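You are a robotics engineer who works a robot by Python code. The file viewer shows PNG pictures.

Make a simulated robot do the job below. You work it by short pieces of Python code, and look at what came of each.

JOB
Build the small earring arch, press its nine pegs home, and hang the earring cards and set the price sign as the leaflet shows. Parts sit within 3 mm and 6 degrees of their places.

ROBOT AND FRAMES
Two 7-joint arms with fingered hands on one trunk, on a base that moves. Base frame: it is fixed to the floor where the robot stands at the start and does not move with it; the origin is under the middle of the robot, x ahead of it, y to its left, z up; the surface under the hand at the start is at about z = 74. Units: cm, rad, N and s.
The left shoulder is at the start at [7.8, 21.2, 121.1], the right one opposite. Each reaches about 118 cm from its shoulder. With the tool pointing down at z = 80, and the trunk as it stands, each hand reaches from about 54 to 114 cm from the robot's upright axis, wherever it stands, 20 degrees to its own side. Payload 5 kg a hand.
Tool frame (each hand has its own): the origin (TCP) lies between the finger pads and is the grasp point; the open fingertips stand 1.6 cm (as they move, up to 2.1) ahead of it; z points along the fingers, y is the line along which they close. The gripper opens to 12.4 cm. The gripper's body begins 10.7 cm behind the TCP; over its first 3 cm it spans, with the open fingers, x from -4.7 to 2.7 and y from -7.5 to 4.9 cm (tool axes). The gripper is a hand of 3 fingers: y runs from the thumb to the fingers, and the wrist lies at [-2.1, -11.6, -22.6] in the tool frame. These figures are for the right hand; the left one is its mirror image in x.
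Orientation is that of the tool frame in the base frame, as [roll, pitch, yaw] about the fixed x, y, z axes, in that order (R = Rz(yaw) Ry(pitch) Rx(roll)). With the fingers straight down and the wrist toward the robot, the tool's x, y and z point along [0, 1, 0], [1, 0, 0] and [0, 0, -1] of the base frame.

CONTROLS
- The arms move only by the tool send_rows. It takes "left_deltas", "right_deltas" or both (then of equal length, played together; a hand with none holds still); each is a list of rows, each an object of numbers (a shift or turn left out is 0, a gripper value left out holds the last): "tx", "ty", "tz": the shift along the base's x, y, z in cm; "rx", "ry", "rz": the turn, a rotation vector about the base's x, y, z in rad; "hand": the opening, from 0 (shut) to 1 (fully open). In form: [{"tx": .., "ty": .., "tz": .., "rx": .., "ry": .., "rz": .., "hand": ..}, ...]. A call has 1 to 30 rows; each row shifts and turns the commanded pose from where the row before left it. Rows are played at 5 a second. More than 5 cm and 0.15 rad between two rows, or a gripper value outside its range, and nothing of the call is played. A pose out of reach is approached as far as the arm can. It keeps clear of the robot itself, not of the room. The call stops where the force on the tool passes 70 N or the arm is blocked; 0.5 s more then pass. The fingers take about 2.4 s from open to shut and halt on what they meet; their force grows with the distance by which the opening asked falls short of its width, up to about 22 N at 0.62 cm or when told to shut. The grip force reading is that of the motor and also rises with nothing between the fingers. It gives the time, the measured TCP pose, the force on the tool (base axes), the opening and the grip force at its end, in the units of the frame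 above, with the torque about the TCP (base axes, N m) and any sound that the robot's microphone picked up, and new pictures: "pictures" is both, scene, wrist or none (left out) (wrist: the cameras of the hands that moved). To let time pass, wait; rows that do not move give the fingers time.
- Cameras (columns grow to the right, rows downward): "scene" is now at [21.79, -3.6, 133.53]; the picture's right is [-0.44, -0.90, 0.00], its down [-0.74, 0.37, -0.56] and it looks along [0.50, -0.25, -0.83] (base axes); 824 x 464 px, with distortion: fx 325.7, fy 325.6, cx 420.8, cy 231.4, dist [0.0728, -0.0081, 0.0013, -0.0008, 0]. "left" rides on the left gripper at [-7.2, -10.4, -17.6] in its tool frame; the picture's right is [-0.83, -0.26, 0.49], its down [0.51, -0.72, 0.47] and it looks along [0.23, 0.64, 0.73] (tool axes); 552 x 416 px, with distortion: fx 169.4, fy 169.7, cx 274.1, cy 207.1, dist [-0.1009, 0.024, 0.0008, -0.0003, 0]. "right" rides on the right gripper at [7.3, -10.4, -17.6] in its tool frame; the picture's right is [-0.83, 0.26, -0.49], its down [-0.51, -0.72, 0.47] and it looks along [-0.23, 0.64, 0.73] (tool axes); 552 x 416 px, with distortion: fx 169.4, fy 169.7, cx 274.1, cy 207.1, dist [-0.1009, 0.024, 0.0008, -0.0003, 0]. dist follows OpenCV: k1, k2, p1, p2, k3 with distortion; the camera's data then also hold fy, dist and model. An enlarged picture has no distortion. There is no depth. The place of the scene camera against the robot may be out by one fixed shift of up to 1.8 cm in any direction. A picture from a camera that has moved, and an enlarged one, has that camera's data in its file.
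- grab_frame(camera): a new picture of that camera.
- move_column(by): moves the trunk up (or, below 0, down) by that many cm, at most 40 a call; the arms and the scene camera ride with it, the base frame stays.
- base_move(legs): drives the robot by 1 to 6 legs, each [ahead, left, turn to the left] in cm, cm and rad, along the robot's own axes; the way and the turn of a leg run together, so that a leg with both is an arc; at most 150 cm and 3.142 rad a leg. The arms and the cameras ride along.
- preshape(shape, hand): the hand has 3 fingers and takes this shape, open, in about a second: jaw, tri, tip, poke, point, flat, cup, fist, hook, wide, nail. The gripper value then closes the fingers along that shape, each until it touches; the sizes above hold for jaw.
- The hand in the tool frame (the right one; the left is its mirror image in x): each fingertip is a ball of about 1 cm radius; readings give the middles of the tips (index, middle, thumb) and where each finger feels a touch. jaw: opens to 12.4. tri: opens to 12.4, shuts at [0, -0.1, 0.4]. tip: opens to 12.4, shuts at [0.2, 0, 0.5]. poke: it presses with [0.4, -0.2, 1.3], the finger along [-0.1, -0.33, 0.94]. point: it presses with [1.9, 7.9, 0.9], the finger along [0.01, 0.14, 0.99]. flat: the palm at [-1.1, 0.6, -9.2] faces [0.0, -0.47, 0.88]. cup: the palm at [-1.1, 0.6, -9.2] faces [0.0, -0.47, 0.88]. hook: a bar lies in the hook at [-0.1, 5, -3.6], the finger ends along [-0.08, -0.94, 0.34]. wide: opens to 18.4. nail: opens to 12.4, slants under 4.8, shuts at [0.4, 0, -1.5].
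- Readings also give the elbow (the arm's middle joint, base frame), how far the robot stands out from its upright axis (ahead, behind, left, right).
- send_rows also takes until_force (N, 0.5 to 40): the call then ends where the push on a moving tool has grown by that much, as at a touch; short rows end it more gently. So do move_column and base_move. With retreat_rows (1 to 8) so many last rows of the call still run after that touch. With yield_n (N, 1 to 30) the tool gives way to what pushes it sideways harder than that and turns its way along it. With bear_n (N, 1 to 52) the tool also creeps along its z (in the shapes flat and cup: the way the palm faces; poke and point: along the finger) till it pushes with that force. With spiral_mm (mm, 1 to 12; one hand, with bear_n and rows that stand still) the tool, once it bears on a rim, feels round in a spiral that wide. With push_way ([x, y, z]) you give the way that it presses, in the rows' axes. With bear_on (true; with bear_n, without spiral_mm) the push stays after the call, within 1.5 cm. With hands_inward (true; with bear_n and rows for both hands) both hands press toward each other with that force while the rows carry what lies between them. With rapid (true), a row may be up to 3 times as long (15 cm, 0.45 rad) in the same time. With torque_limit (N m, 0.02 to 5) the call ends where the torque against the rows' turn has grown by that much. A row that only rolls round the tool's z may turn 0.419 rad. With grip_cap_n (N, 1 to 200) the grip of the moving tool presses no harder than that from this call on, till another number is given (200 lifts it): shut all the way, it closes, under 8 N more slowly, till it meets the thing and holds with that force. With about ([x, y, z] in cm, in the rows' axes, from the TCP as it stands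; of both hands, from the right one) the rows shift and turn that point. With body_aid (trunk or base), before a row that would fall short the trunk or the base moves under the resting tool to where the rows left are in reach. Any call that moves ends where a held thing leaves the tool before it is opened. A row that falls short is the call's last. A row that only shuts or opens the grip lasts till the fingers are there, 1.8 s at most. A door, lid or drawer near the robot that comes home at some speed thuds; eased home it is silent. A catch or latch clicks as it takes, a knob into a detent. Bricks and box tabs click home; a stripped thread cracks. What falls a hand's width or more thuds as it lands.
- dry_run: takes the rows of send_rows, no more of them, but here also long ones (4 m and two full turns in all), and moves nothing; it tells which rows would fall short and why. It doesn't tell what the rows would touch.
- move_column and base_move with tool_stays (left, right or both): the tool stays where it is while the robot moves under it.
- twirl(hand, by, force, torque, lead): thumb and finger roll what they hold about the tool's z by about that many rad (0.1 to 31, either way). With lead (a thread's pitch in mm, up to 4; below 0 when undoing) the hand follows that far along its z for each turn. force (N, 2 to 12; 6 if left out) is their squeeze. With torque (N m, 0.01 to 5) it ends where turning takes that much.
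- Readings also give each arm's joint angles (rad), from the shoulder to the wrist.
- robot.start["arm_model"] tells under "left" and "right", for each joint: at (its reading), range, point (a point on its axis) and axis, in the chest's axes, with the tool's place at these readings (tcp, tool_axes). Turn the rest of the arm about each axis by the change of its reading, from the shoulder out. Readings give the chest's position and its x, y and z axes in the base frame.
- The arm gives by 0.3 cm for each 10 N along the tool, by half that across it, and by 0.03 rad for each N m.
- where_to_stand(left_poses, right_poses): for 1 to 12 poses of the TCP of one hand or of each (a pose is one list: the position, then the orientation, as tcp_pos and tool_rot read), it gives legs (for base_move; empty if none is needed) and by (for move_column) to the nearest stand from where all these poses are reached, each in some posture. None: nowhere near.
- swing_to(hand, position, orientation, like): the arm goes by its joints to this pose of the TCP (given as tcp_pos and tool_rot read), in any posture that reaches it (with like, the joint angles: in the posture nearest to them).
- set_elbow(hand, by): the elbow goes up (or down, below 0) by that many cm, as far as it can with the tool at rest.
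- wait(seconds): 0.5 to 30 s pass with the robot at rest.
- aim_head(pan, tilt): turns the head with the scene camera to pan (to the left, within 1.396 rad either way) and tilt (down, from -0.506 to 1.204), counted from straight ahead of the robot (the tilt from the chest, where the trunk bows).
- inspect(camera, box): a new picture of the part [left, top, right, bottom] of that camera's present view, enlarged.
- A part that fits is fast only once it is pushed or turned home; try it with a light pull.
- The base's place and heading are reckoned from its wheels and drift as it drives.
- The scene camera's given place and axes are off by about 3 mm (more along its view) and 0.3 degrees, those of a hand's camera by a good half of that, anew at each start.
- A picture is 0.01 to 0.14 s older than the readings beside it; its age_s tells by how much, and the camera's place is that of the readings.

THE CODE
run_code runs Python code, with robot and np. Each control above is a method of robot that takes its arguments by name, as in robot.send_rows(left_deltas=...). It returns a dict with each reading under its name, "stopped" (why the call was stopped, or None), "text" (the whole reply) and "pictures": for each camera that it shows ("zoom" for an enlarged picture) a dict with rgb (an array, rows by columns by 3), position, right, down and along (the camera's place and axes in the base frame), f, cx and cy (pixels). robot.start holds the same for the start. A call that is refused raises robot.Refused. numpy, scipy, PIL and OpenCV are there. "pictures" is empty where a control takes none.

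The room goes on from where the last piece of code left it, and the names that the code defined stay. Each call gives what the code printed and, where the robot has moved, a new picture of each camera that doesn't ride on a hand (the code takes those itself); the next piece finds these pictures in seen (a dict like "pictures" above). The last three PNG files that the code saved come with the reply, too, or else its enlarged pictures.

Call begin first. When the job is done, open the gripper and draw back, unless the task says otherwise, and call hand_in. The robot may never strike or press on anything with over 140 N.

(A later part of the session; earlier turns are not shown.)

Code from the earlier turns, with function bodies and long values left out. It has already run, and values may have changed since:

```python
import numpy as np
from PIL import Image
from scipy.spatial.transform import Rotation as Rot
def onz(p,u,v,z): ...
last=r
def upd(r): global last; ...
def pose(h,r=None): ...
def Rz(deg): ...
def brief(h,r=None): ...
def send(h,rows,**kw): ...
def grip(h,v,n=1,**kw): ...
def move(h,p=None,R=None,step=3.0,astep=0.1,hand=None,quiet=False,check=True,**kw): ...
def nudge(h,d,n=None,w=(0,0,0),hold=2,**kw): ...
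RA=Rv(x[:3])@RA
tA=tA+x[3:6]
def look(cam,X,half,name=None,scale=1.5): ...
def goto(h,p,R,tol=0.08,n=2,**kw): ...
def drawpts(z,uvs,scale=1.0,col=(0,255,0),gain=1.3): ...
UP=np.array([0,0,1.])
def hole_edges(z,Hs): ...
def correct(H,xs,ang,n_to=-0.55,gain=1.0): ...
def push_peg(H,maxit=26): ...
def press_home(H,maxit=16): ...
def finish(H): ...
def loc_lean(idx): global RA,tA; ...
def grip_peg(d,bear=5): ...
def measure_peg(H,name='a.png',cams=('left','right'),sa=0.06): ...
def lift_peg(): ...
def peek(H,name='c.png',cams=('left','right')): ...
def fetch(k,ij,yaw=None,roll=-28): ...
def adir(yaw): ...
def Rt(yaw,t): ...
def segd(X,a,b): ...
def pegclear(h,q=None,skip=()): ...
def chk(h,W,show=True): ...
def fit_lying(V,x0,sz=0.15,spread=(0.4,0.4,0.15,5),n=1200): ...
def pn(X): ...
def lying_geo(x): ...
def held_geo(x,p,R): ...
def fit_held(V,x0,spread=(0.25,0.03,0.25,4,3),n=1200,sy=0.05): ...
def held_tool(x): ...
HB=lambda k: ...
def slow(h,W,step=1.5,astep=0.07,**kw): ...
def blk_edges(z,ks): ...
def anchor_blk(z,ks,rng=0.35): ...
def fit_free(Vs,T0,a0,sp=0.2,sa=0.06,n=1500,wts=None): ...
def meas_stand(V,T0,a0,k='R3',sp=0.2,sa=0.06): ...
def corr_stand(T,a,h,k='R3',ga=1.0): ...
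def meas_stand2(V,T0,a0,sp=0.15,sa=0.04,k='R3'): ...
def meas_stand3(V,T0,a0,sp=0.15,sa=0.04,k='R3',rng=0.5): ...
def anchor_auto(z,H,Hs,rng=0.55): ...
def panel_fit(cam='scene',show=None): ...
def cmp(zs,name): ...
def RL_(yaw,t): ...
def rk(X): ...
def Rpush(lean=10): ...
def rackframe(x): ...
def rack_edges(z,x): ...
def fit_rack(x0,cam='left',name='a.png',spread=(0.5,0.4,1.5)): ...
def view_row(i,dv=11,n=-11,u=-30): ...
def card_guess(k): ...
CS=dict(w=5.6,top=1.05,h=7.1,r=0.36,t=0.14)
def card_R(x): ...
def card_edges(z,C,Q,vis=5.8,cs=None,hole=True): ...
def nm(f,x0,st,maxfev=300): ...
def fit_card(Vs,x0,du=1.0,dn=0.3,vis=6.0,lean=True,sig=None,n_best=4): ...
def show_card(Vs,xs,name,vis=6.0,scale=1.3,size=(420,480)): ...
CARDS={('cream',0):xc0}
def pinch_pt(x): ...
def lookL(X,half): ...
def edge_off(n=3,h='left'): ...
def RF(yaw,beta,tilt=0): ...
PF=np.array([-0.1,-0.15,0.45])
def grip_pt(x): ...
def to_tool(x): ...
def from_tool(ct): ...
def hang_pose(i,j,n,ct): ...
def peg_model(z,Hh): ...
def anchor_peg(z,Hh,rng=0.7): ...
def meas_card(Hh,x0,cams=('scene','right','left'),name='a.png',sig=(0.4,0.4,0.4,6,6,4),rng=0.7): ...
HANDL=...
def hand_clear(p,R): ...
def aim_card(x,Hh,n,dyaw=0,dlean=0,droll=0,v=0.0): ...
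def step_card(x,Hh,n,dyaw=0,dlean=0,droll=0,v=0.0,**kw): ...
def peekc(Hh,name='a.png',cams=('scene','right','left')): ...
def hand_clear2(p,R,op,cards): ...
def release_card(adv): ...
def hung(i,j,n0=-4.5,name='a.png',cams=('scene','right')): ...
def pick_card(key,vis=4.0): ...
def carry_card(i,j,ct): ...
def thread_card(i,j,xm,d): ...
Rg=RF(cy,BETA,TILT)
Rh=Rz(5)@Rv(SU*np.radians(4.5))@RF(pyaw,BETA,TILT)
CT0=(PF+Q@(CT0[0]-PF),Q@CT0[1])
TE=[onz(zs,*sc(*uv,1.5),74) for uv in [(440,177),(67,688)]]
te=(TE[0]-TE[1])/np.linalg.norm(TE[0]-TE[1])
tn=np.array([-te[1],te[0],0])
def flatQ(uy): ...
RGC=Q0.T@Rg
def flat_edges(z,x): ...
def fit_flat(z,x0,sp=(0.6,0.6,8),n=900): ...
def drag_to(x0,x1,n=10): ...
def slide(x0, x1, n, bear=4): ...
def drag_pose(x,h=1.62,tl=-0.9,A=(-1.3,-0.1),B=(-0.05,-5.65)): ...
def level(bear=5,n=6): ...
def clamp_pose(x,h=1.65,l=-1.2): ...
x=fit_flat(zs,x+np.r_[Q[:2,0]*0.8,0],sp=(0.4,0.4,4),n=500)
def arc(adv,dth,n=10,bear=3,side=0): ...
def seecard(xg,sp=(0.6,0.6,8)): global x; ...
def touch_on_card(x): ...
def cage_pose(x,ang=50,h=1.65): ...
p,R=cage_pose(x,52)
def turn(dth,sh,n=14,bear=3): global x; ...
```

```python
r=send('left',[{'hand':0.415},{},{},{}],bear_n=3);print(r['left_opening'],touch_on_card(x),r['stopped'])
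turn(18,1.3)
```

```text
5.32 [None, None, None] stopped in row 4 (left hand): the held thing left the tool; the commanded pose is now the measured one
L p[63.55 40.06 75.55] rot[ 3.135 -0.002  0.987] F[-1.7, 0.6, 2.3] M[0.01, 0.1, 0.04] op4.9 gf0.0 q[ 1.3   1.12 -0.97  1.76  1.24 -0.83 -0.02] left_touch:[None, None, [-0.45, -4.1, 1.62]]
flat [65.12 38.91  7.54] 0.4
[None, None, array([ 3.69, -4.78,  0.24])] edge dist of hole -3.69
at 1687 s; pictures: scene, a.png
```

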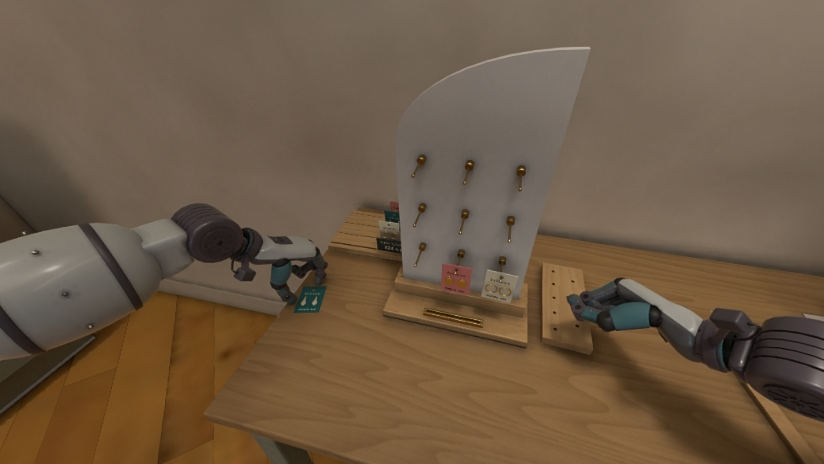

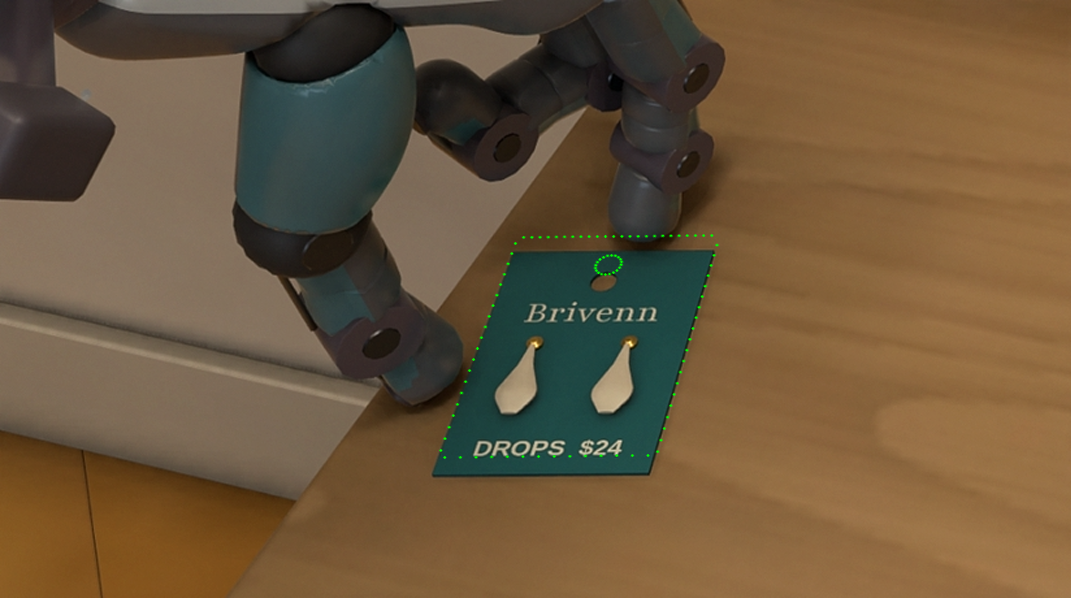

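```python
r=nudge('left',[0,0,2.0],n=4,hold=0);grip('left',0.26,3)
seecard(np.array([64.5,38.85,7.5]),sp=(0.3,0.3,3))
p,R=clamp_pose(x,l=-4.4);R=Rz(8)@R;slow('left',[(p+UP*2,R)],1.5,0.1);goto('left',p+UP*0.6,R,step=1.0)
r=nudge('left',[0,0,-1.0],n=8,hold=0,until_force=1.5);r=send('left',[{},{},{}],bear_n=3);brief('left');level(3);print(touch_on_card(x))
arc(2.5,5,14);seecard(x+np.array([-0.2,1.5,6]))
```

```text
flat [64.54 38.82  7.37] 0.71
[None, None, None] edge dist of hole -3.86
L p[62.5  34.46 77.67] rot[3.131 0.001 1.84 ] F[-0.1, -0.1, 0.4] M[-0.02, -0.01, 0.04] op3.27 gf0.0 q[ 1.25  0.96 -0.91  1.99  0.52 -1.38  1.17]
L p[62.41 33.92 75.6 ] rot[3.131 0.001 1.838] F[-0.1, 0.6, 4.0] M[-0.02, 0.05, -0.01] op3.3 gf0.1 q[ 1.22  0.95 -0.92  1.97  0.49 -1.36  1.17] left_touch:[[-0.49, 2.79, 1.77], None, [-0.5, -3.14, 1.63]]
[array([-4.68,  0.11,  0.28]), None, array([-5.51, -5.76,  0.2 ])]
L p[61.64 36.46 75.7 ] rot[3.129 0.002 1.927] F[0.6, 0.7, 3.0] M[0.03, -0.05, 0.0] op3.42 gf0.0 q[ 1.19  0.98 -0.9   1.98  0.48 -1.39  1.24] left_touch:[[-0.03, 2.85, 1.63], None, None]
flat [63.93 40.08 10.91] 0.35
[array([-2.68, -0.1 ,  0.03]), None, None] edge dist of hole -2.68
at 1699 s; pictures: scene, a.png
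```

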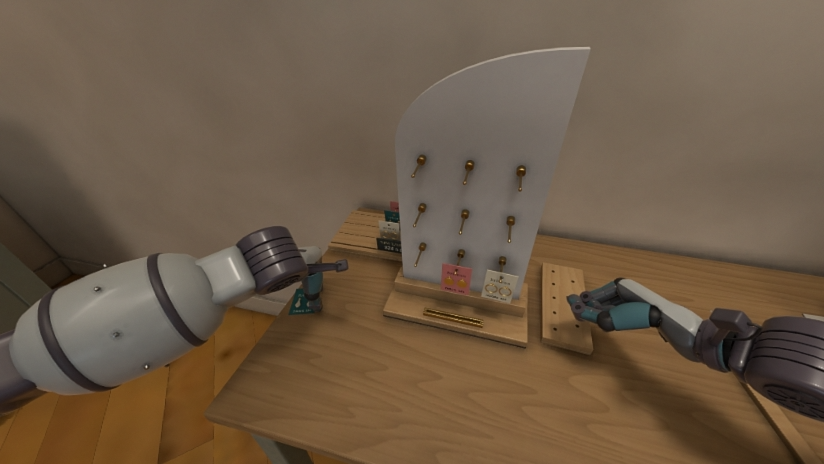

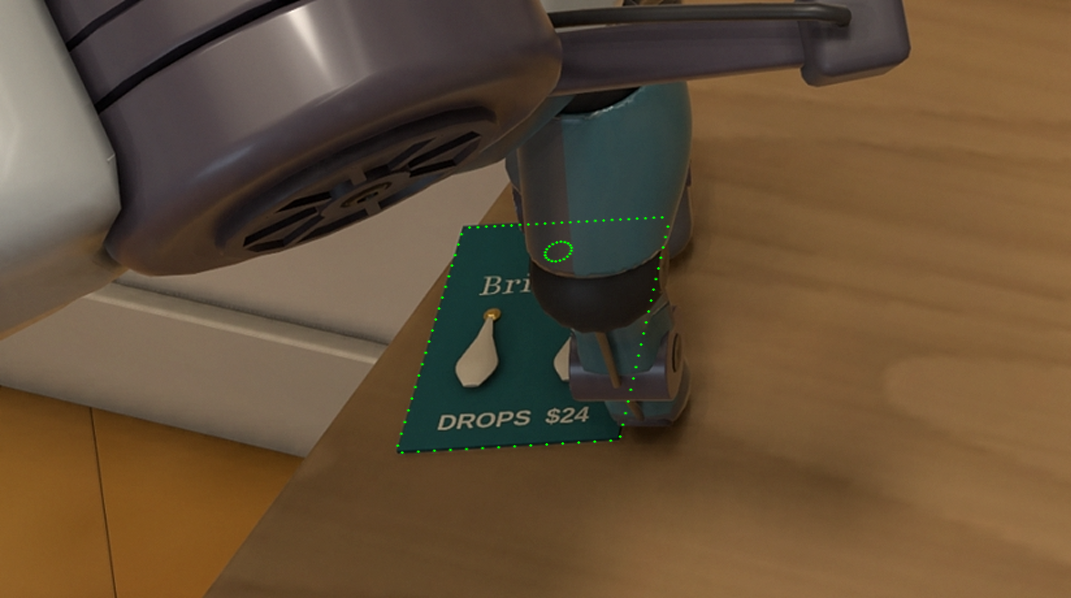

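```python
arc(1.3,12,12,side=0.6);seecard(x+np.array([0,1.9,9]))
```

```text
L p[61.49 37.87 75.55] rot[3.129 0.002 2.13 ] F[-0.9, 0.0, 2.3] M[0.0, -0.04, -0.04] op3.62 gf0.1 q[ 1.18  0.94 -0.87  1.97  0.43 -1.54  1.39] left_touch:[[-0.03, 2.83, 1.58], None, None]
flat [63.49 42.01 14.96] 0.49
[array([-2.68, -0.26,  0.13]), None, None] edge dist of hole -0.83
at 1702 s; pictures: scene, a.png
```

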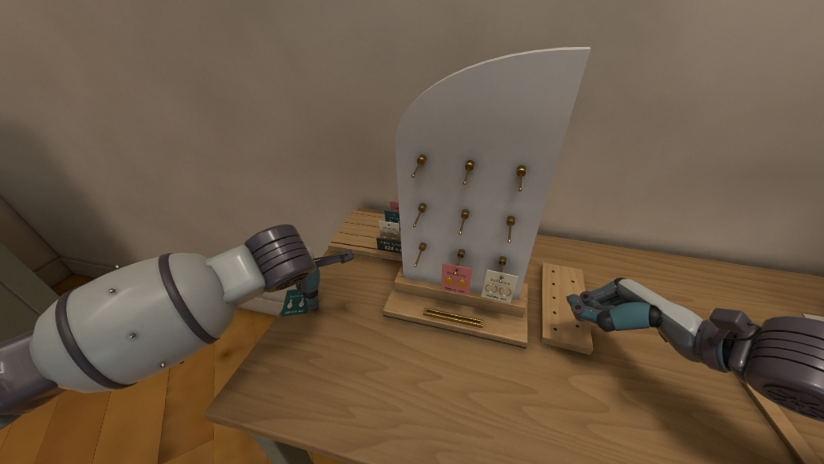

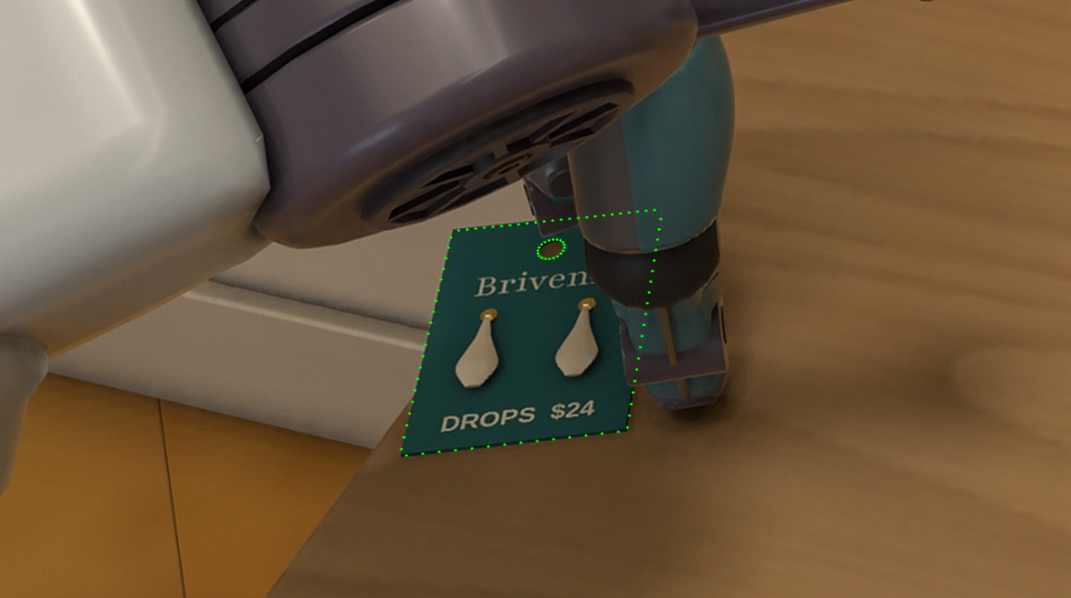

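```python
d=tn*0.55+te*0.9
r=send('left',[dict(tx=d[0]/10,ty=d[1]/10)]*10+[{}],bear_n=3);brief('left');seecard(x+np.r_[d[:2]*0.7,3],sp=(0.3,0.3,3))
Q=flatQ(x[2]);C=np.array([x[0],x[1],74.]);print('centre',tn@(C+Q@[0,-2.71,0]-TE[0]),'pinch',tn@(C+Q@[1.65,-0.2,0]-TE[0]))
```

```text
L p[62.46 38.1  75.68] rot[3.129 0.002 2.13 ] F[-0.3, -0.4, 1.8] M[0.02, -0.05, 0.03] op3.5 gf0.0 q[ 1.19  0.93 -0.87  1.94  0.43 -1.52  1.37] left_touch:[[0.11, 2.75, 1.61], None, None]
flat [64.27 42.41 16.84] 0.51
[array([-2.77, -0.34,  0.04]), None, None] edge dist of hole -0.33
centre -1.4480433281636151 pinch 1.0919877901369068
at 1704 s; pictures: scene, a.png
```

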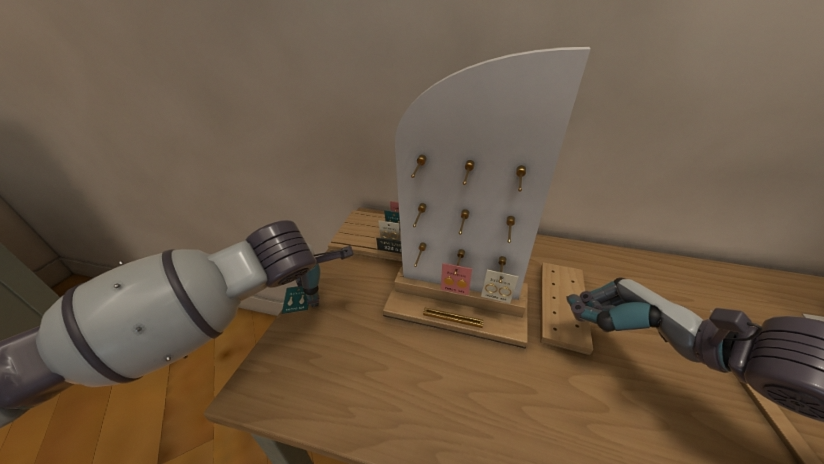

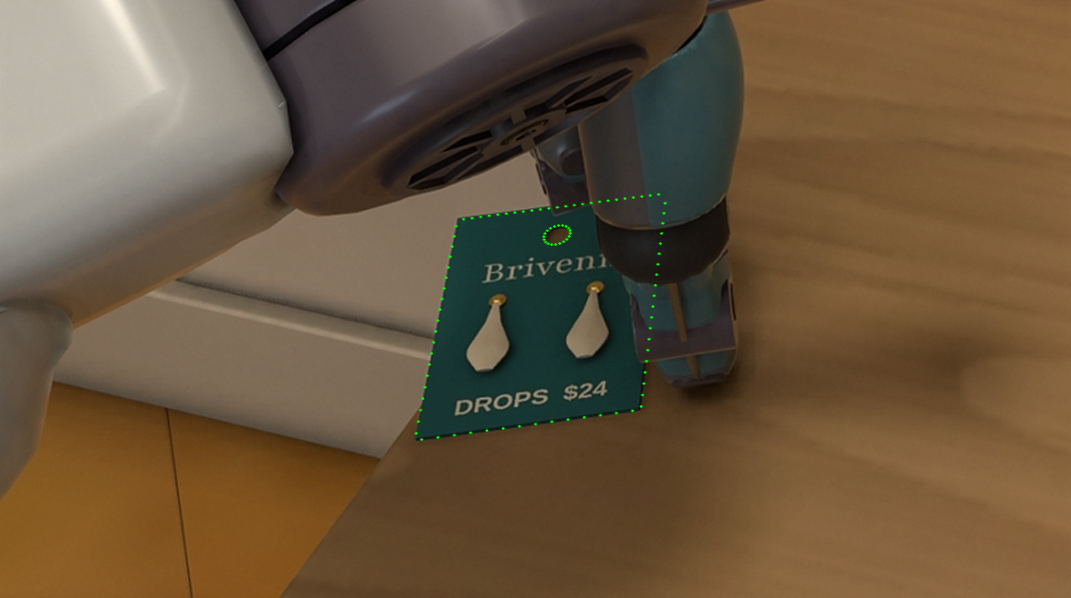

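```python
d=tn*0.25+te*0.3
r=send('left',[dict(tx=d[0]/4,ty=d[1]/4)]*4+[{}],bear_n=3)
r=nudge('left',UP*0.6-tn*0.2,n=4,hold=0);r=nudge('left',UP*5,n=4,hold=0);brief('left');seecard(x+np.r_[d[:2]*0.7,1],sp=(0.3,0.3,3))
Q=flatQ(x[2]);C=np.array([x[0],x[1],74.]);print('centre',tn@(C+Q@[0,-2.71,0]-TE[0]),'pinch',tn@(C+Q@[1.65,-0.2,0]-TE[0]))
Rf=Q@RGC;Gf=C+UP*0.07+Q@[1.65,-0.2,0];print(Rf.round(2),Gf)
p,R=pose('left');w=Rot.from_matrix(Rf@R.T).as_rotvec();print(np.degrees(np.linalg.norm(w)),w)
W=[(np.array([60,42,86.]),Rz(-60)@R),(Gf-Rf[:,2]*8+UP*10,Rf),(Gf-Rf[:,2]*8,Rf),(Gf-Rf@PF,Rf)];chk('left',W)
print(HANDL)
```

```text
L p[62.77 38.35 81.09] rot[3.131 0.002 2.13 ] F[-0.3, 0.4, -0.2] M[-0.01, -0.03, -0.01] op3.26 gf0.1 q[ 1.24  0.94 -0.82  1.99  0.49 -1.61  1.33]
flat [64.62 42.75 17.35] 0.64
[None, None, None] edge dist of hole 0.05
centre -1.0896175818347738 pinch 1.4644312882494972
[[-0.92  0.04 -0.38]
 [ 0.39  0.15 -0.91]
 [ 0.02 -0.99 -0.16]] [63.934 44.266 74.07 ]
87.94227417933578 [-1.089  0.948  0.52 ]
[ 1.24  1.24 -0.76  1.94  1.24 -0.98  0.14] 0.0 {'table': (9.8, 'pip')}
[ 1.6   0.79 -0.81  0.69  1.72 -1.96  1.1 ] 0.0 {'table': (9.9, 'pip')}
[ 1.6   0.67 -0.87  0.4   1.64 -1.88  0.88] 0.0 {'table': (9.8, 'pip')}
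[ 1.39  0.78 -0.8   0.87  1.75 -1.77  1.15] 0.0 {'table': (4.6, 'pip')}
[('idx', [(-0.4, 0.73, 0.55, 0.95), (-0.5, 1.45, -1.25, 1.1), (-0.9, 2.4, -4.24, 1.2), (-1.4, 3.7, -9.63, 1.4), (-0.8, -4, -15, 2.0)]), ('mid', [(1.25, -0.4, -6.7, 0.9), (1.35, -0.07, -4.64, 1.1), (1.4, 3.6, -3.7, 1.2), (1.3, 3.9, -9.6, 1.4), (1.8, -4, -15, 2.0)]), ('thb', [(0, -1, 0.38, 1.0), (-0.2, -2.26, -2.03, 1.15), (-0.5, -3.84, -6, 1.4), (-0.8, -3.5, -11, 2.4)])]
at 1708 s; pictures: scene, a.png
```

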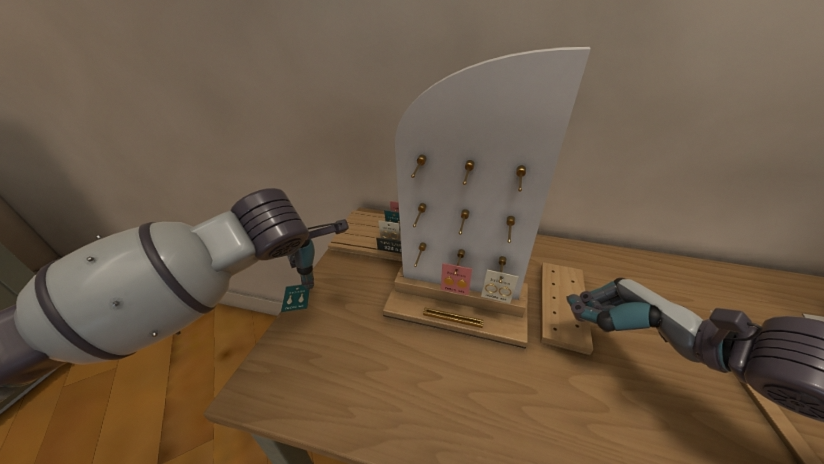

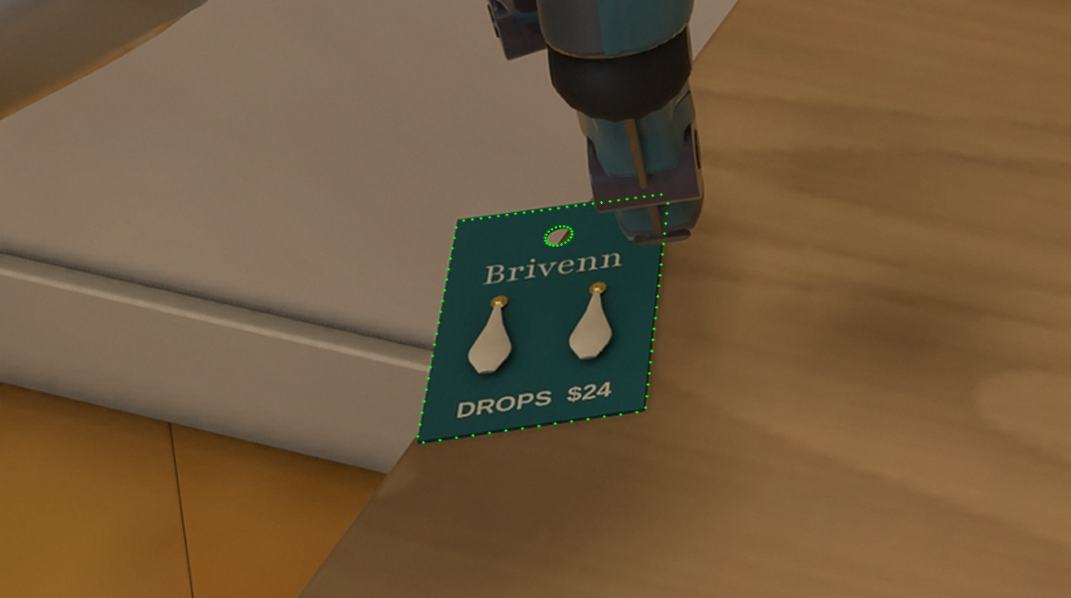

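```python
grip('left',0.19,2)
p,R=pose('left')
W=[(np.array([60,42,86.]),Rz(-50)@R),(Gf-Rf[:,2]*4+UP*9,Rf),(Gf-Rf[:,2]*5+UP*5-Rf@PF,Rf)];chk('left',W)
r=slow('left',W,2.5,0.1)
r=goto('left',Gf-Rf[:,2]*4.8-Rf@PF,Rf,step=1.0,until_force=3);brief('left')
zs=look('scene',Gf,70);zl=look('left',Gf,70)
xs_=fit_flat(zs,x,sp=(0.3,0.3,3),n=300);xl_=fit_flat(zl,x,sp=(0.3,0.3,3),n=300)
Image.fromarray(drawpts(zs,[flat_edges(zs,xs_)[0]],1.2)).save('a.png');Image.fromarray(drawpts(zl,[flat_edges(zl,xl_)[0]],1.3)).save('b.png')
```

```text
[ 1.23  1.24 -0.77  1.99  1.08 -1.02  0.4 ] 0.0 {'table': (9.8, 'pip')}
[ 1.49  0.82 -0.76  0.88  1.75 -1.9   1.21] 0.0 {'table': (7.4, 'pip')}
[ 1.51  0.78 -0.78  0.74  1.71 -1.89  1.1 ] 0.0 {'table': (7.2, 'pip')}
L p[66.03 49.38 79.76] rot[-1.726 -0.021  2.75 ] F[-0.5, 0.4, 0.9] M[0.0, -0.01, -0.04] op2.28 gf0.1 q[ 1.51  0.78 -0.78  0.73  1.71 -1.89  1.1 ]
L p[65.92 49.18 74.73] rot[-1.727 -0.022  2.748] F[0.6, -0.3, -0.7] M[0.02, -0.03, -0.01] op2.28 gf0.1 q[ 1.49  0.72 -0.79  0.63  1.67 -1.85  1.01]
flat [64.65 42.77 17.43] 0.73
flat [64.42 42.69 17.47] 0.61
at 1719 s; pictures: scene, a.png, b.png
```

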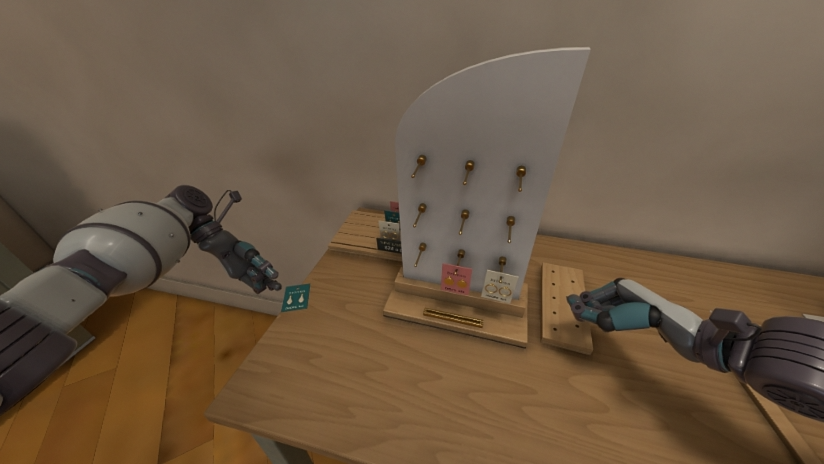

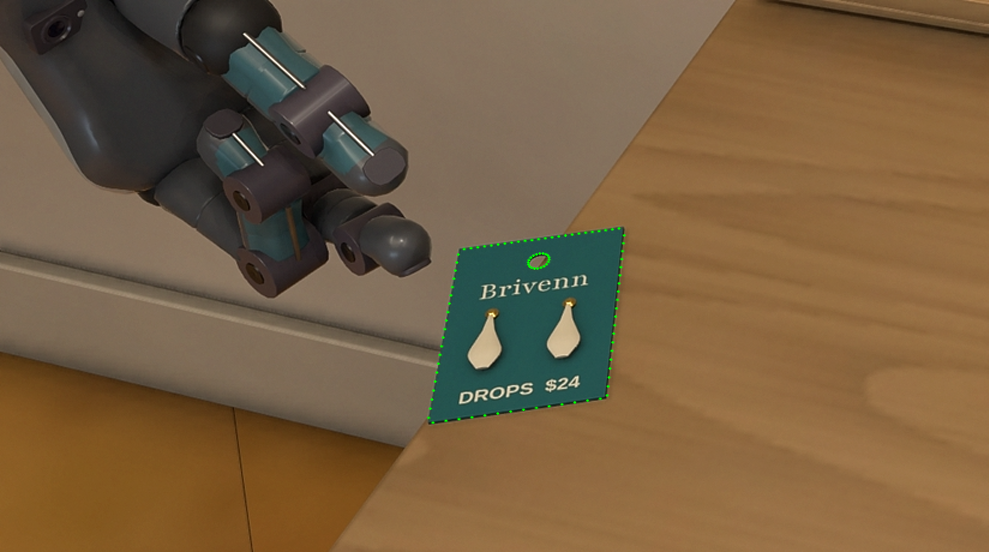

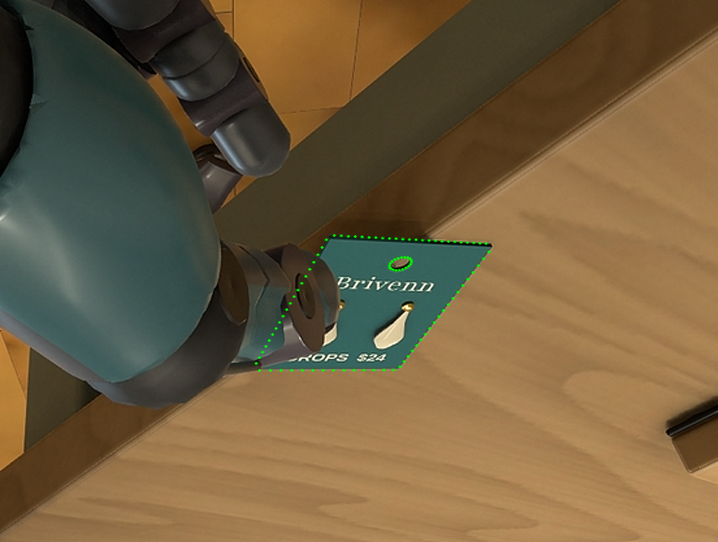

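```python
x=(xs_+xl_)/2;Q=flatQ(x[2]);C=np.array([x[0],x[1],74.07]);Rf=Q@RGC;Gf=C+Q@[1.62,-0.25,0]+UP*0.08
r=move('left',Gf-adir(x[2]+230)*3.5-Rf@PF,Rf,step=0.6,quiet=True)
r=goto('left',Gf-Rf@PF,Rf,step=0.35,until_force=2);brief('left');print((pose('left')[0]+Rf@PF-Gf).round(2))
p,R=pose('left');print([(Q.T@(p+R@np.array(t)-C)).round(2) for t in last['left_fingertips']])
zs=look('scene',Gf,60,'a.png',1.2);zl=look('left',Gf,60,'b.png',1.3)
```

```text
L p[63.97 44.74 74.16] rot[-1.721 -0.018  2.749] F[-0.4, 0.3, 0.3] M[-0.01, -0.02, -0.04] op2.28 gf0.0 q[ 1.38  0.78 -0.78  0.87  1.74 -1.78  1.16]
[0.08 0.07 0.09]
[array([1.89, 0.15, 2.12]), array([ 7.23,  2.61, -1.34]), array([ 1.49, -0.41, -2.33])]
at 1724 s; pictures: scene, a.png, b.png
```

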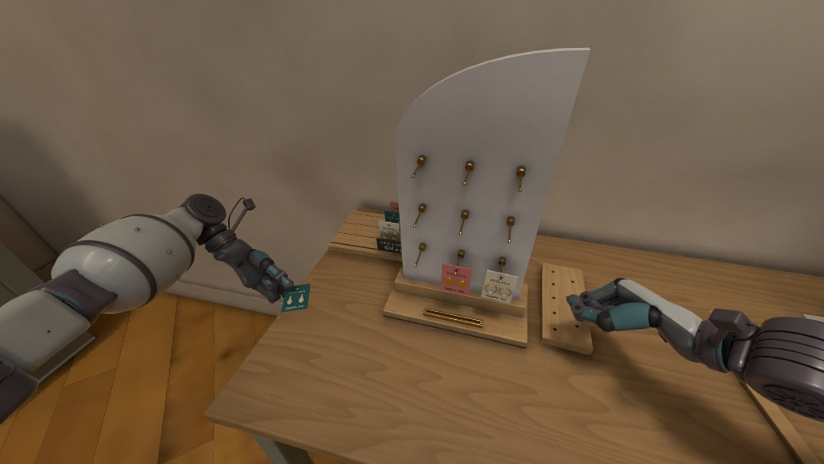

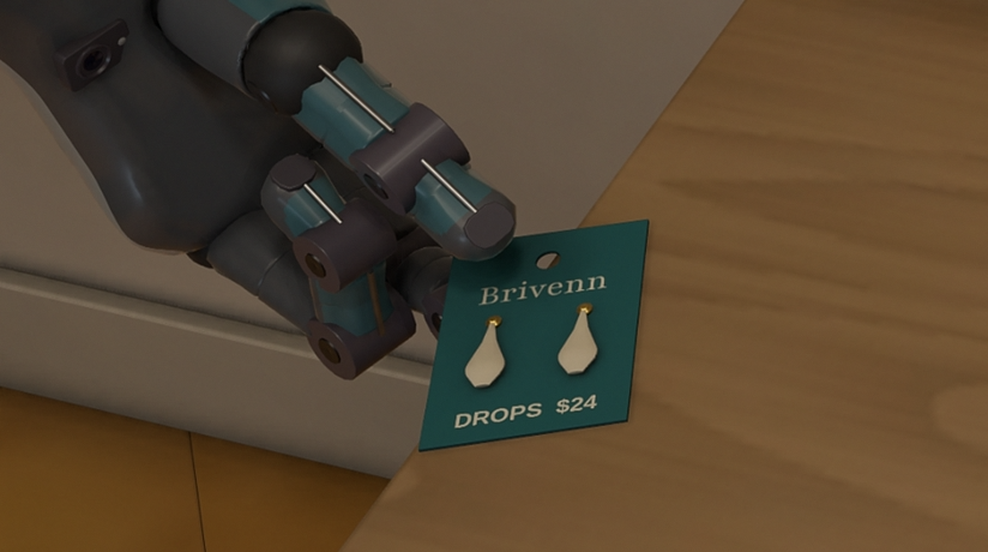

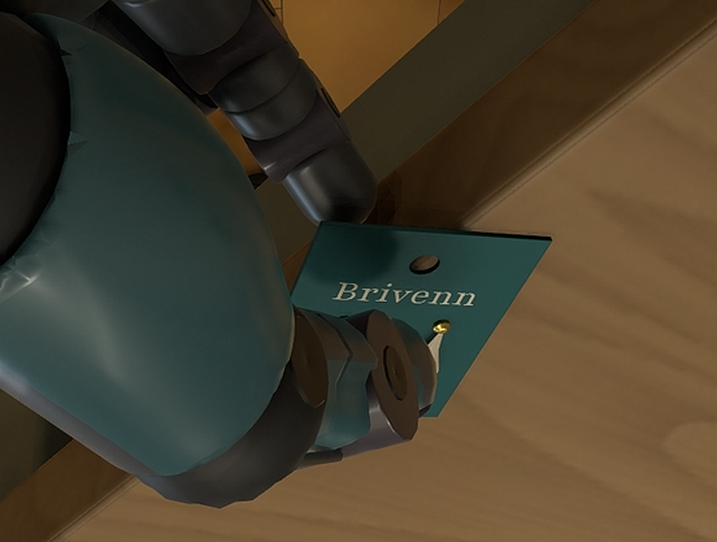

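```python
r=send('left',[{'hand':0.12},{},{'hand':0.06},{},{'hand':0.0},{},{},{},{}],grip_cap_n=6);brief('left');print(touch_on_card(x))
r=nudge('left',[0,0,1.0],n=5,hold=3);brief('left')
zs=look('scene',Gf,60,'a.png',1.2);zl=look('left',Gf,60,'b.png',1.3)
```

```text
L p[63.96 44.75 74.16] rot[-1.719 -0.019  2.748] F[0.1, -0.1, 0.0] M[0.03, -0.02, 0.02] op0.03 gf6.0 q[ 1.38  0.78 -0.78  0.87  1.74 -1.78  1.16] left_touch:[[-0.27, -0.01, 0.39], None, [-0.02, -0.12, 0.52]]
[array([1.63, 0.02, 0.03]), None, array([ 1.68, -0.27, -0.06])]
L p[63.89 44.81 75.11] rot[-1.721 -0.019  2.749] F[-0.2, -0.5, -0.7] M[-0.02, -0.01, 0.01] op0.03 gf5.8 q[ 1.39  0.79 -0.77  0.89  1.75 -1.78  1.17] left_touch:[[-0.23, 0.06, 0.32], None, [-0.23, -0.12, 0.41]]
at 1729 s; pictures: scene, a.png, b.png
```

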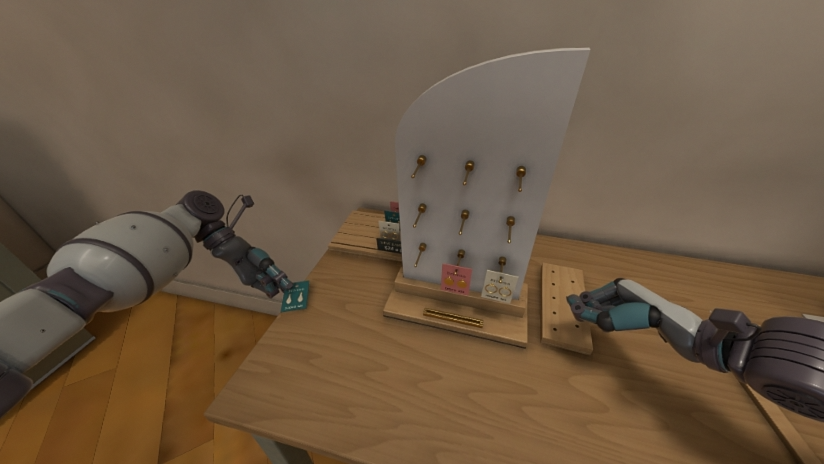

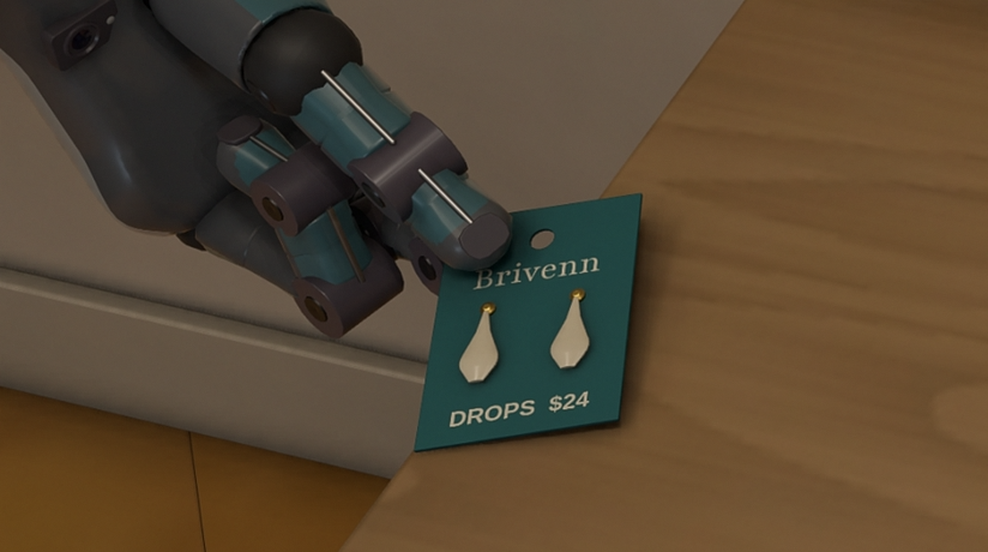

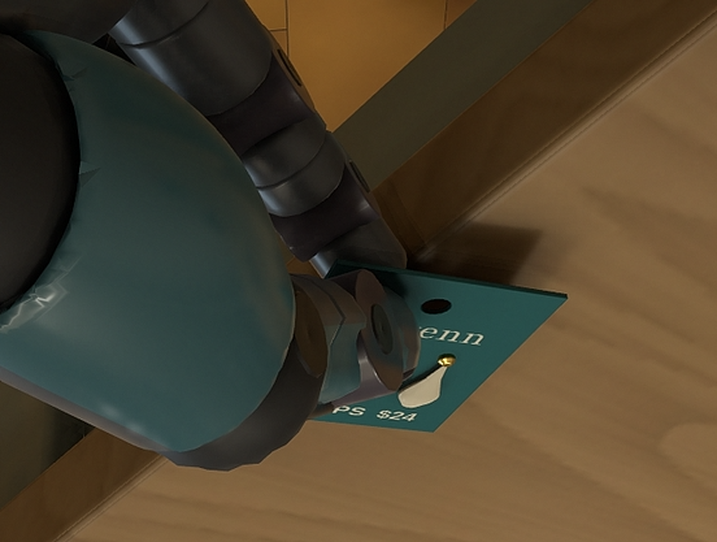

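```python
p,R=pose('left')
W=[(np.array([64,44.3,80.8]),R),(np.array([60,36,83.]),R),(np.array([55,30,89.]),Rh)];chk('left',W)
r=slow('left',W[:2],1.0,0.05);print(last.get('left_touch'))
if last.get('left_touch') and not r['stopped']:
    r=slow('left',W[2:],1.0,0.05)
    xg=from_tool(CT0);zl=look('left',xg[:3]-UP*2.5,60);zs=look('scene',xg[:3]-UP*2.5,50)
    xl,s=fit_card([zl],xg,0.45,0.0,vis=CS['h'],sig=[0.4,0.4,0.4,6,6,8]);print('in hand',(xl-xg).round(2),round(s,2));show_card([zl,zs],[xl],'c.png',vis=CS['h'],size=(520,450))
```

```text
[ 1.41  0.84 -0.75  1.    1.78 -1.83  1.27] 0.0 {'table': (2.4, 'pip')}
[ 1.3   0.9  -0.72  1.33  1.85 -1.72  1.5 ] 0.0 {'table': (0.7, 'pip')}
[ 0.73  1.26 -0.43  2.13  1.22 -0.5   1.04] 0.0 {'table': (3.8, 'pip')}
L p[59.98 35.84 83.12] rot[-1.723 -0.018  2.749] F[-0.2, 0.1, -0.4] M[-0.03, -0.01, -0.02] op0.03 gf5.8 q[ 1.31  0.9  -0.72  1.34  1.85 -1.72  1.5 ] left_touch:[[-0.23, 0.19, 0.29], None, [-0.17, -0.06, 0.36]]
[[-0.23, 0.19, 0.29], None, [-0.17, -0.06, 0.36]]
L p[54.88 30.   88.72] rot[3.089 0.865 1.615] F[0.1, 0.2, 0.2] M[0.01, 0.02, 0.04] op0.03 gf6.2 q[ 0.76  1.28 -0.47  2.13  1.21 -0.48  1.06]
in hand [-0.03 -0.28  0.2  -0.62  0.96 -3.38] 0.19
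at 1741 s; pictures: scene, c.png
```

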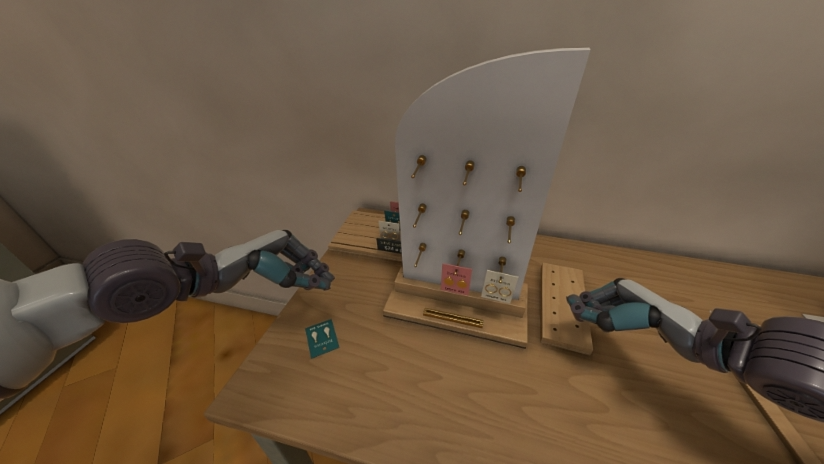

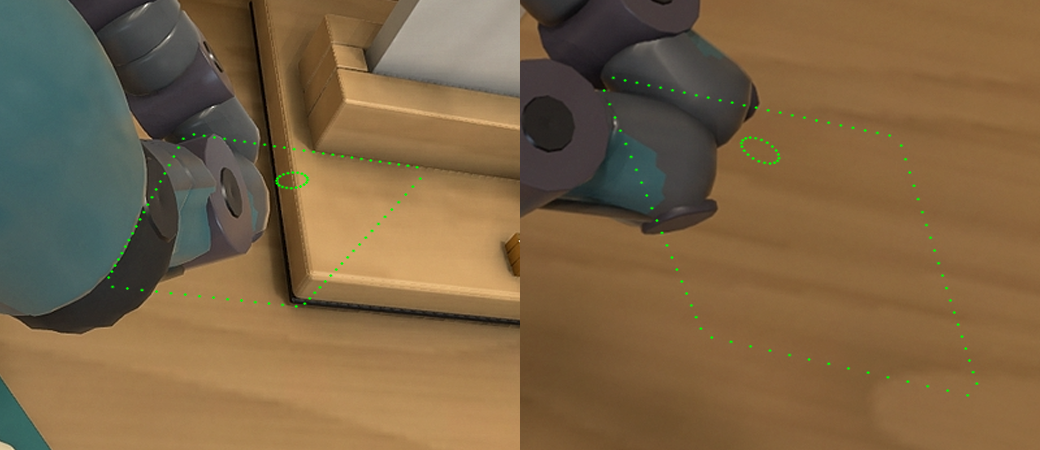

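```python
print(last['text'])
zs=look('scene',np.array([56,31,74.]),60)
print(onz(seen['scene'],[[322,340]],74.07) if False else '')
x=fit_flat(zs,np.array([53.5,29,200.]),sp=(1.5,1.5,15),n=3000);Image.fromarray(drawpts(zs,[flat_edges(zs,x)[0]],1.3)).save('a.png')
```

```text
t: 1740.6
left_tcp_pos: [54.88, 30.0, 88.72]
left_tool_rot: [3.089, 0.865, 1.615]
left_wrist_force: [0.1, 0.2, 0.2]
left_moment: [0.01, 0.02, 0.04]
left_opening: 0.03
left_grip_force: 6.2
left_shape: tip
left_fingertips: [[-0.46, 0.56, 0.44], [1.34, -0.28, -7.1], [0.0, -0.79, 0.28]]
left_joint angles: [0.756, 1.278, -0.466, 2.129, 1.21, -0.478, 1.059]
left_elbow: [5.2, 72.79, 104.64]
right_tcp_pos: [54.34, -14.39, 84.17]
right_tool_rot: [-3.093, -0.876, 1.452]
right_wrist_force: [-0.9, -0.2, -0.4]
right_moment: [0.01, -0.03, 0.01]
right_opening: 0.01
right_grip_force: 0.0
right_shape: fist
right_fingertips: [[0.83, -0.68, -7.02], [-1.35, -0.85, -6.95], [2.66, 2.07, -2.3]]
right_joint angles: [1.864, 1.293, -1.801, 2.08, 0.848, -0.213, 1.602]
right_elbow: [11.62, -59.95, 114.11]
left joints allow a turn about the tool's z of: [0.175, -2.269]
trunk travel left (down, up): [-38.3, 18.1]
robot x, y, heading: [-10.54, 6.52, -0.023]
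stands out: [70.8, 27.6, 75.7, 74.7]
chest position: [-4.41, 6.49, 119.97]
chest axes: [[0.8594, -0.018, -0.5111], [0.0209, 0.9998, 0.0], [0.5109, -0.0107, 0.8595]]
head pan, tilt: [0.143, 0.672]
flat [ 50.23  30.9  211.49] 0.76
at 1741 s; pictures: a.png
```

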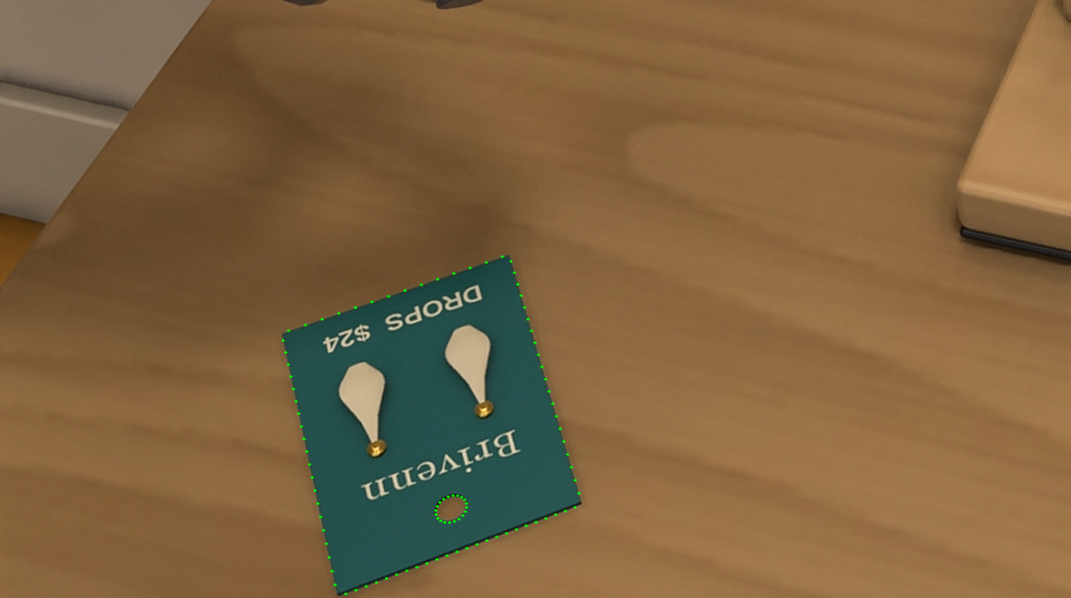

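```python
XT=x.copy()
print({k:v.round(2) for k,v in CARDS.items()})
def grip_pt(x,l=1.65,u=-0.1): Q=card_R(x);return x[:3]+Q[:,0]*l+Q[:,1]*u
def at_card(key,vis=4.0,l=1.65,u=-0.1):
    p,R=pose('left');G=grip_pt(CARDS[key]);W=[]
    if p[0]<70:
        q=RA.T@(p-tA);assert q[2]<-11.5
        W=[(tA+RA@[22,max(q[1],15),-13],Rh),(np.array([74,36,max(94,min(p[2],100))]),Rg)]
    W+=[(G-Rg[:,2]*5+UP*5-Rg@PF,Rg),(G-Rg[:,2]*5+UP*1.5-Rg@PF,Rg)];chk('left',W,show=True)
    grip('left',0.17,1);slow('left',W,4,0.12);nudge('left',[0,0,0],n=1,hold=0)
    zl=look('left',CARDS[key][:3]-UP*2,60);x,s=fit_card([zl],CARDS[key],0.9,0.3,vis=vis,sig=[9,9,0.15,1.5,4,1.0]);print('card',key,(x-CARDS[key]).round(2),round(s,2))
    show_card([zl],[x],'b.png',vis=vis,scale=1.3,size=(600,450));CARDS[key]=x;return s
print(RA.T@(pose('left')[0]-tA))
```

```text
{('cream', 0): array([83.42, 33.11, 80.93, -5.64, -1.47,  0.92]), ('cream', 1): array([82.28, 23.89, 81.07, -5.32, -2.12,  0.37]), ('cream', 2): array([81.23, 16.12, 81.16, -5.62, -2.18,  0.23]), ('teal', 0): array([88.09, 32.03, 81.13, -6.23, -3.33, -0.04]), ('teal', 1): array([86.89, 24.21, 81.16, -5.62, -2.18,  0.23]), ('teal', 2): array([86.03, 16.25, 81.16, -5.62, -2.18,  0.23]), ('pink', 0): array([92.78, 30.86, 81.13, -5.58, -1.64,  0.62]), ('pink', 1): array([91.57, 23.7 , 81.16, -5.62, -2.18,  0.23]), ('pink', 2): array([90.7 , 15.74, 81.16, -5.62, -2.18,  0.23])}
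[ 23.45   12.556 -12.349]
at 1741 s; pictures: none, as the robot has not moved
```

```python
at_card(('teal',1))
```

```text
[ 0.76  1.29 -0.44  2.18  1.17 -0.51  1.14] 0.0 {}
[ 1.17  0.95 -0.49  1.59  1.59 -0.77  0.46] 0.0 {}
[ 1.39  0.66 -0.59  1.19  1.54 -0.8   0.28] 0.0 {'wall': (6.5, 'pip')}
[ 1.36  0.64 -0.59  1.15  1.56 -0.78  0.22] 0.0 {'wall': (6.5, 'pip')}
L p[86.65 30.01 85.88] rot[2.964 0.874 1.47 ] F[-0.5, 0.6, 0.8] M[-0.02, 0.03, 0.03] op1.92 gf0.0 q[ 1.36  0.64 -0.6   1.15  1.57 -0.77  0.22]
card ('teal', 1) [ 0.31 -1.01 -0.01 -0.63 -0.59 -0.16] 0.55
at 1746 s; pictures: scene, b.png
```

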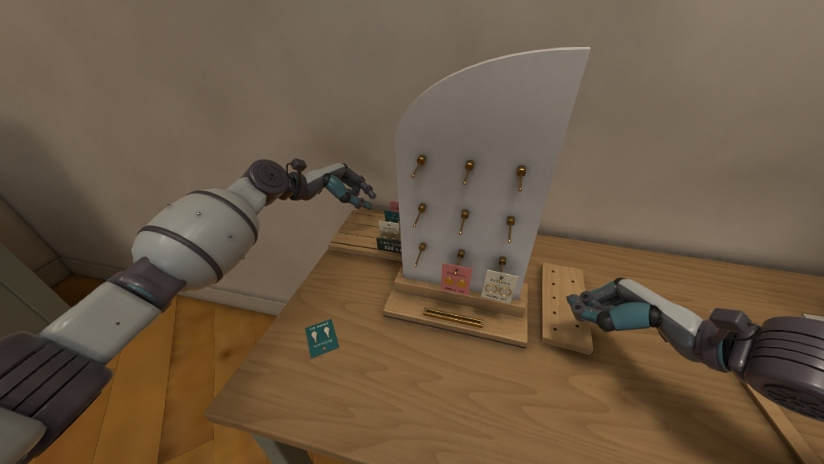

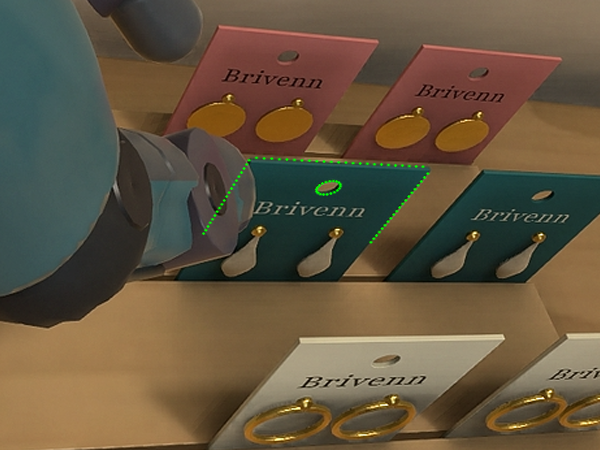

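```python
xk=CARDS[('teal',1)];G=grip_pt(xk)
r=move('left',G-Rg[:,2]*3-Rg@PF,Rg,step=1.0,quiet=True)
r=goto('left',G-Rg@PF,Rg,step=0.6,until_force=2.5)
assert np.linalg.norm(pose('left')[0]+Rg@PF-G)<0.4
r=send('left',[{'hand':0.1},{'hand':0.06},{'hand':0.0},{},{},{}],grip_cap_n=6);brief('left');print(r['left_fingertips'])
ct=to_tool(xk)
r=nudge('left',[0,0,0.6],n=3,hold=1)
IM=[]
def snap():
    z=look('left',from_tool(ct)[:3]-UP*1.5,45);p,R=pose('left');IM.append((last['t'],z,p,R,last['left_fingertips'],last.get('left_touch'),last['left_grip_force']));print(IM[-1][0],IM[-1][4:],last['stopped'])
snap()
for k in range(5): upd(robot.wait(seconds=4));snap()
Image.fromarray(np.vstack([np.hstack([np.array(Image.fromarray(IM[3*a+b][1]['rgb']).resize((414,312))) for b in range(3)]) for a in range(2)])).save('a.png')
```

```text
L p[87.47 25.33 81.32] rot[2.964 0.874 1.47 ] F[-0.8, -0.4, -0.1] M[-0.04, 0.04, -0.01] op0.02 gf6.0 q[ 1.35  0.57 -0.63  1.1   1.54 -0.7   0.2 ] left_touch:[[-0.31, -0.05, 0.36], None, [-0.04, -0.1, 0.52]]
[[-0.35, 0.77, 0.47], [1.32, -0.53, -6.56], [-0.05, -0.88, 0.31]]
1753.1 ([[-0.35, 0.77, 0.47], [1.33, -0.39, -7.05], [-0.05, -0.88, 0.31]], [[-0.28, 0.09, 0.39], None, [-0.03, -0.09, 0.41]], 6.5) None
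1757.1 ([[-0.35, 0.77, 0.47], [1.33, -0.39, -7.05], [-0.05, -0.88, 0.31]], [[-0.3, -0.02, 0.42], None, [-0.01, -0.15, 0.53]], 5.7) None
1761.1 ([[-0.35, 0.77, 0.47], [1.33, -0.39, -7.05], [-0.05, -0.88, 0.31]], [[-0.25, 0.03, 0.43], None, [-0.03, -0.09, 0.5]], 6.4) None
1765.1 ([[-0.35, 0.77, 0.47], [1.28, -0.32, -7.09], [-0.05, -0.88, 0.31]], [[-0.36, -0.04, 0.34], None, [0.03, -0.1, 0.45]], 6.6) None
1769.1 ([[-0.35, 0.77, 0.47], [1.28, -0.32, -7.09], [-0.05, -0.88, 0.31]], [[-0.37, 0.02, 0.42], None, [-0.09, -0.1, 0.56]], 5.9) None
1773.1 ([[-0.35, 0.77, 0.47], [1.28, -0.32, -7.09], [-0.05, -0.88, 0.31]], [[-0.35, 0.0, 0.35], None, [0.04, -0.08, 0.59]], 5.8) None
at 1773 s; pictures: scene, a.png
```

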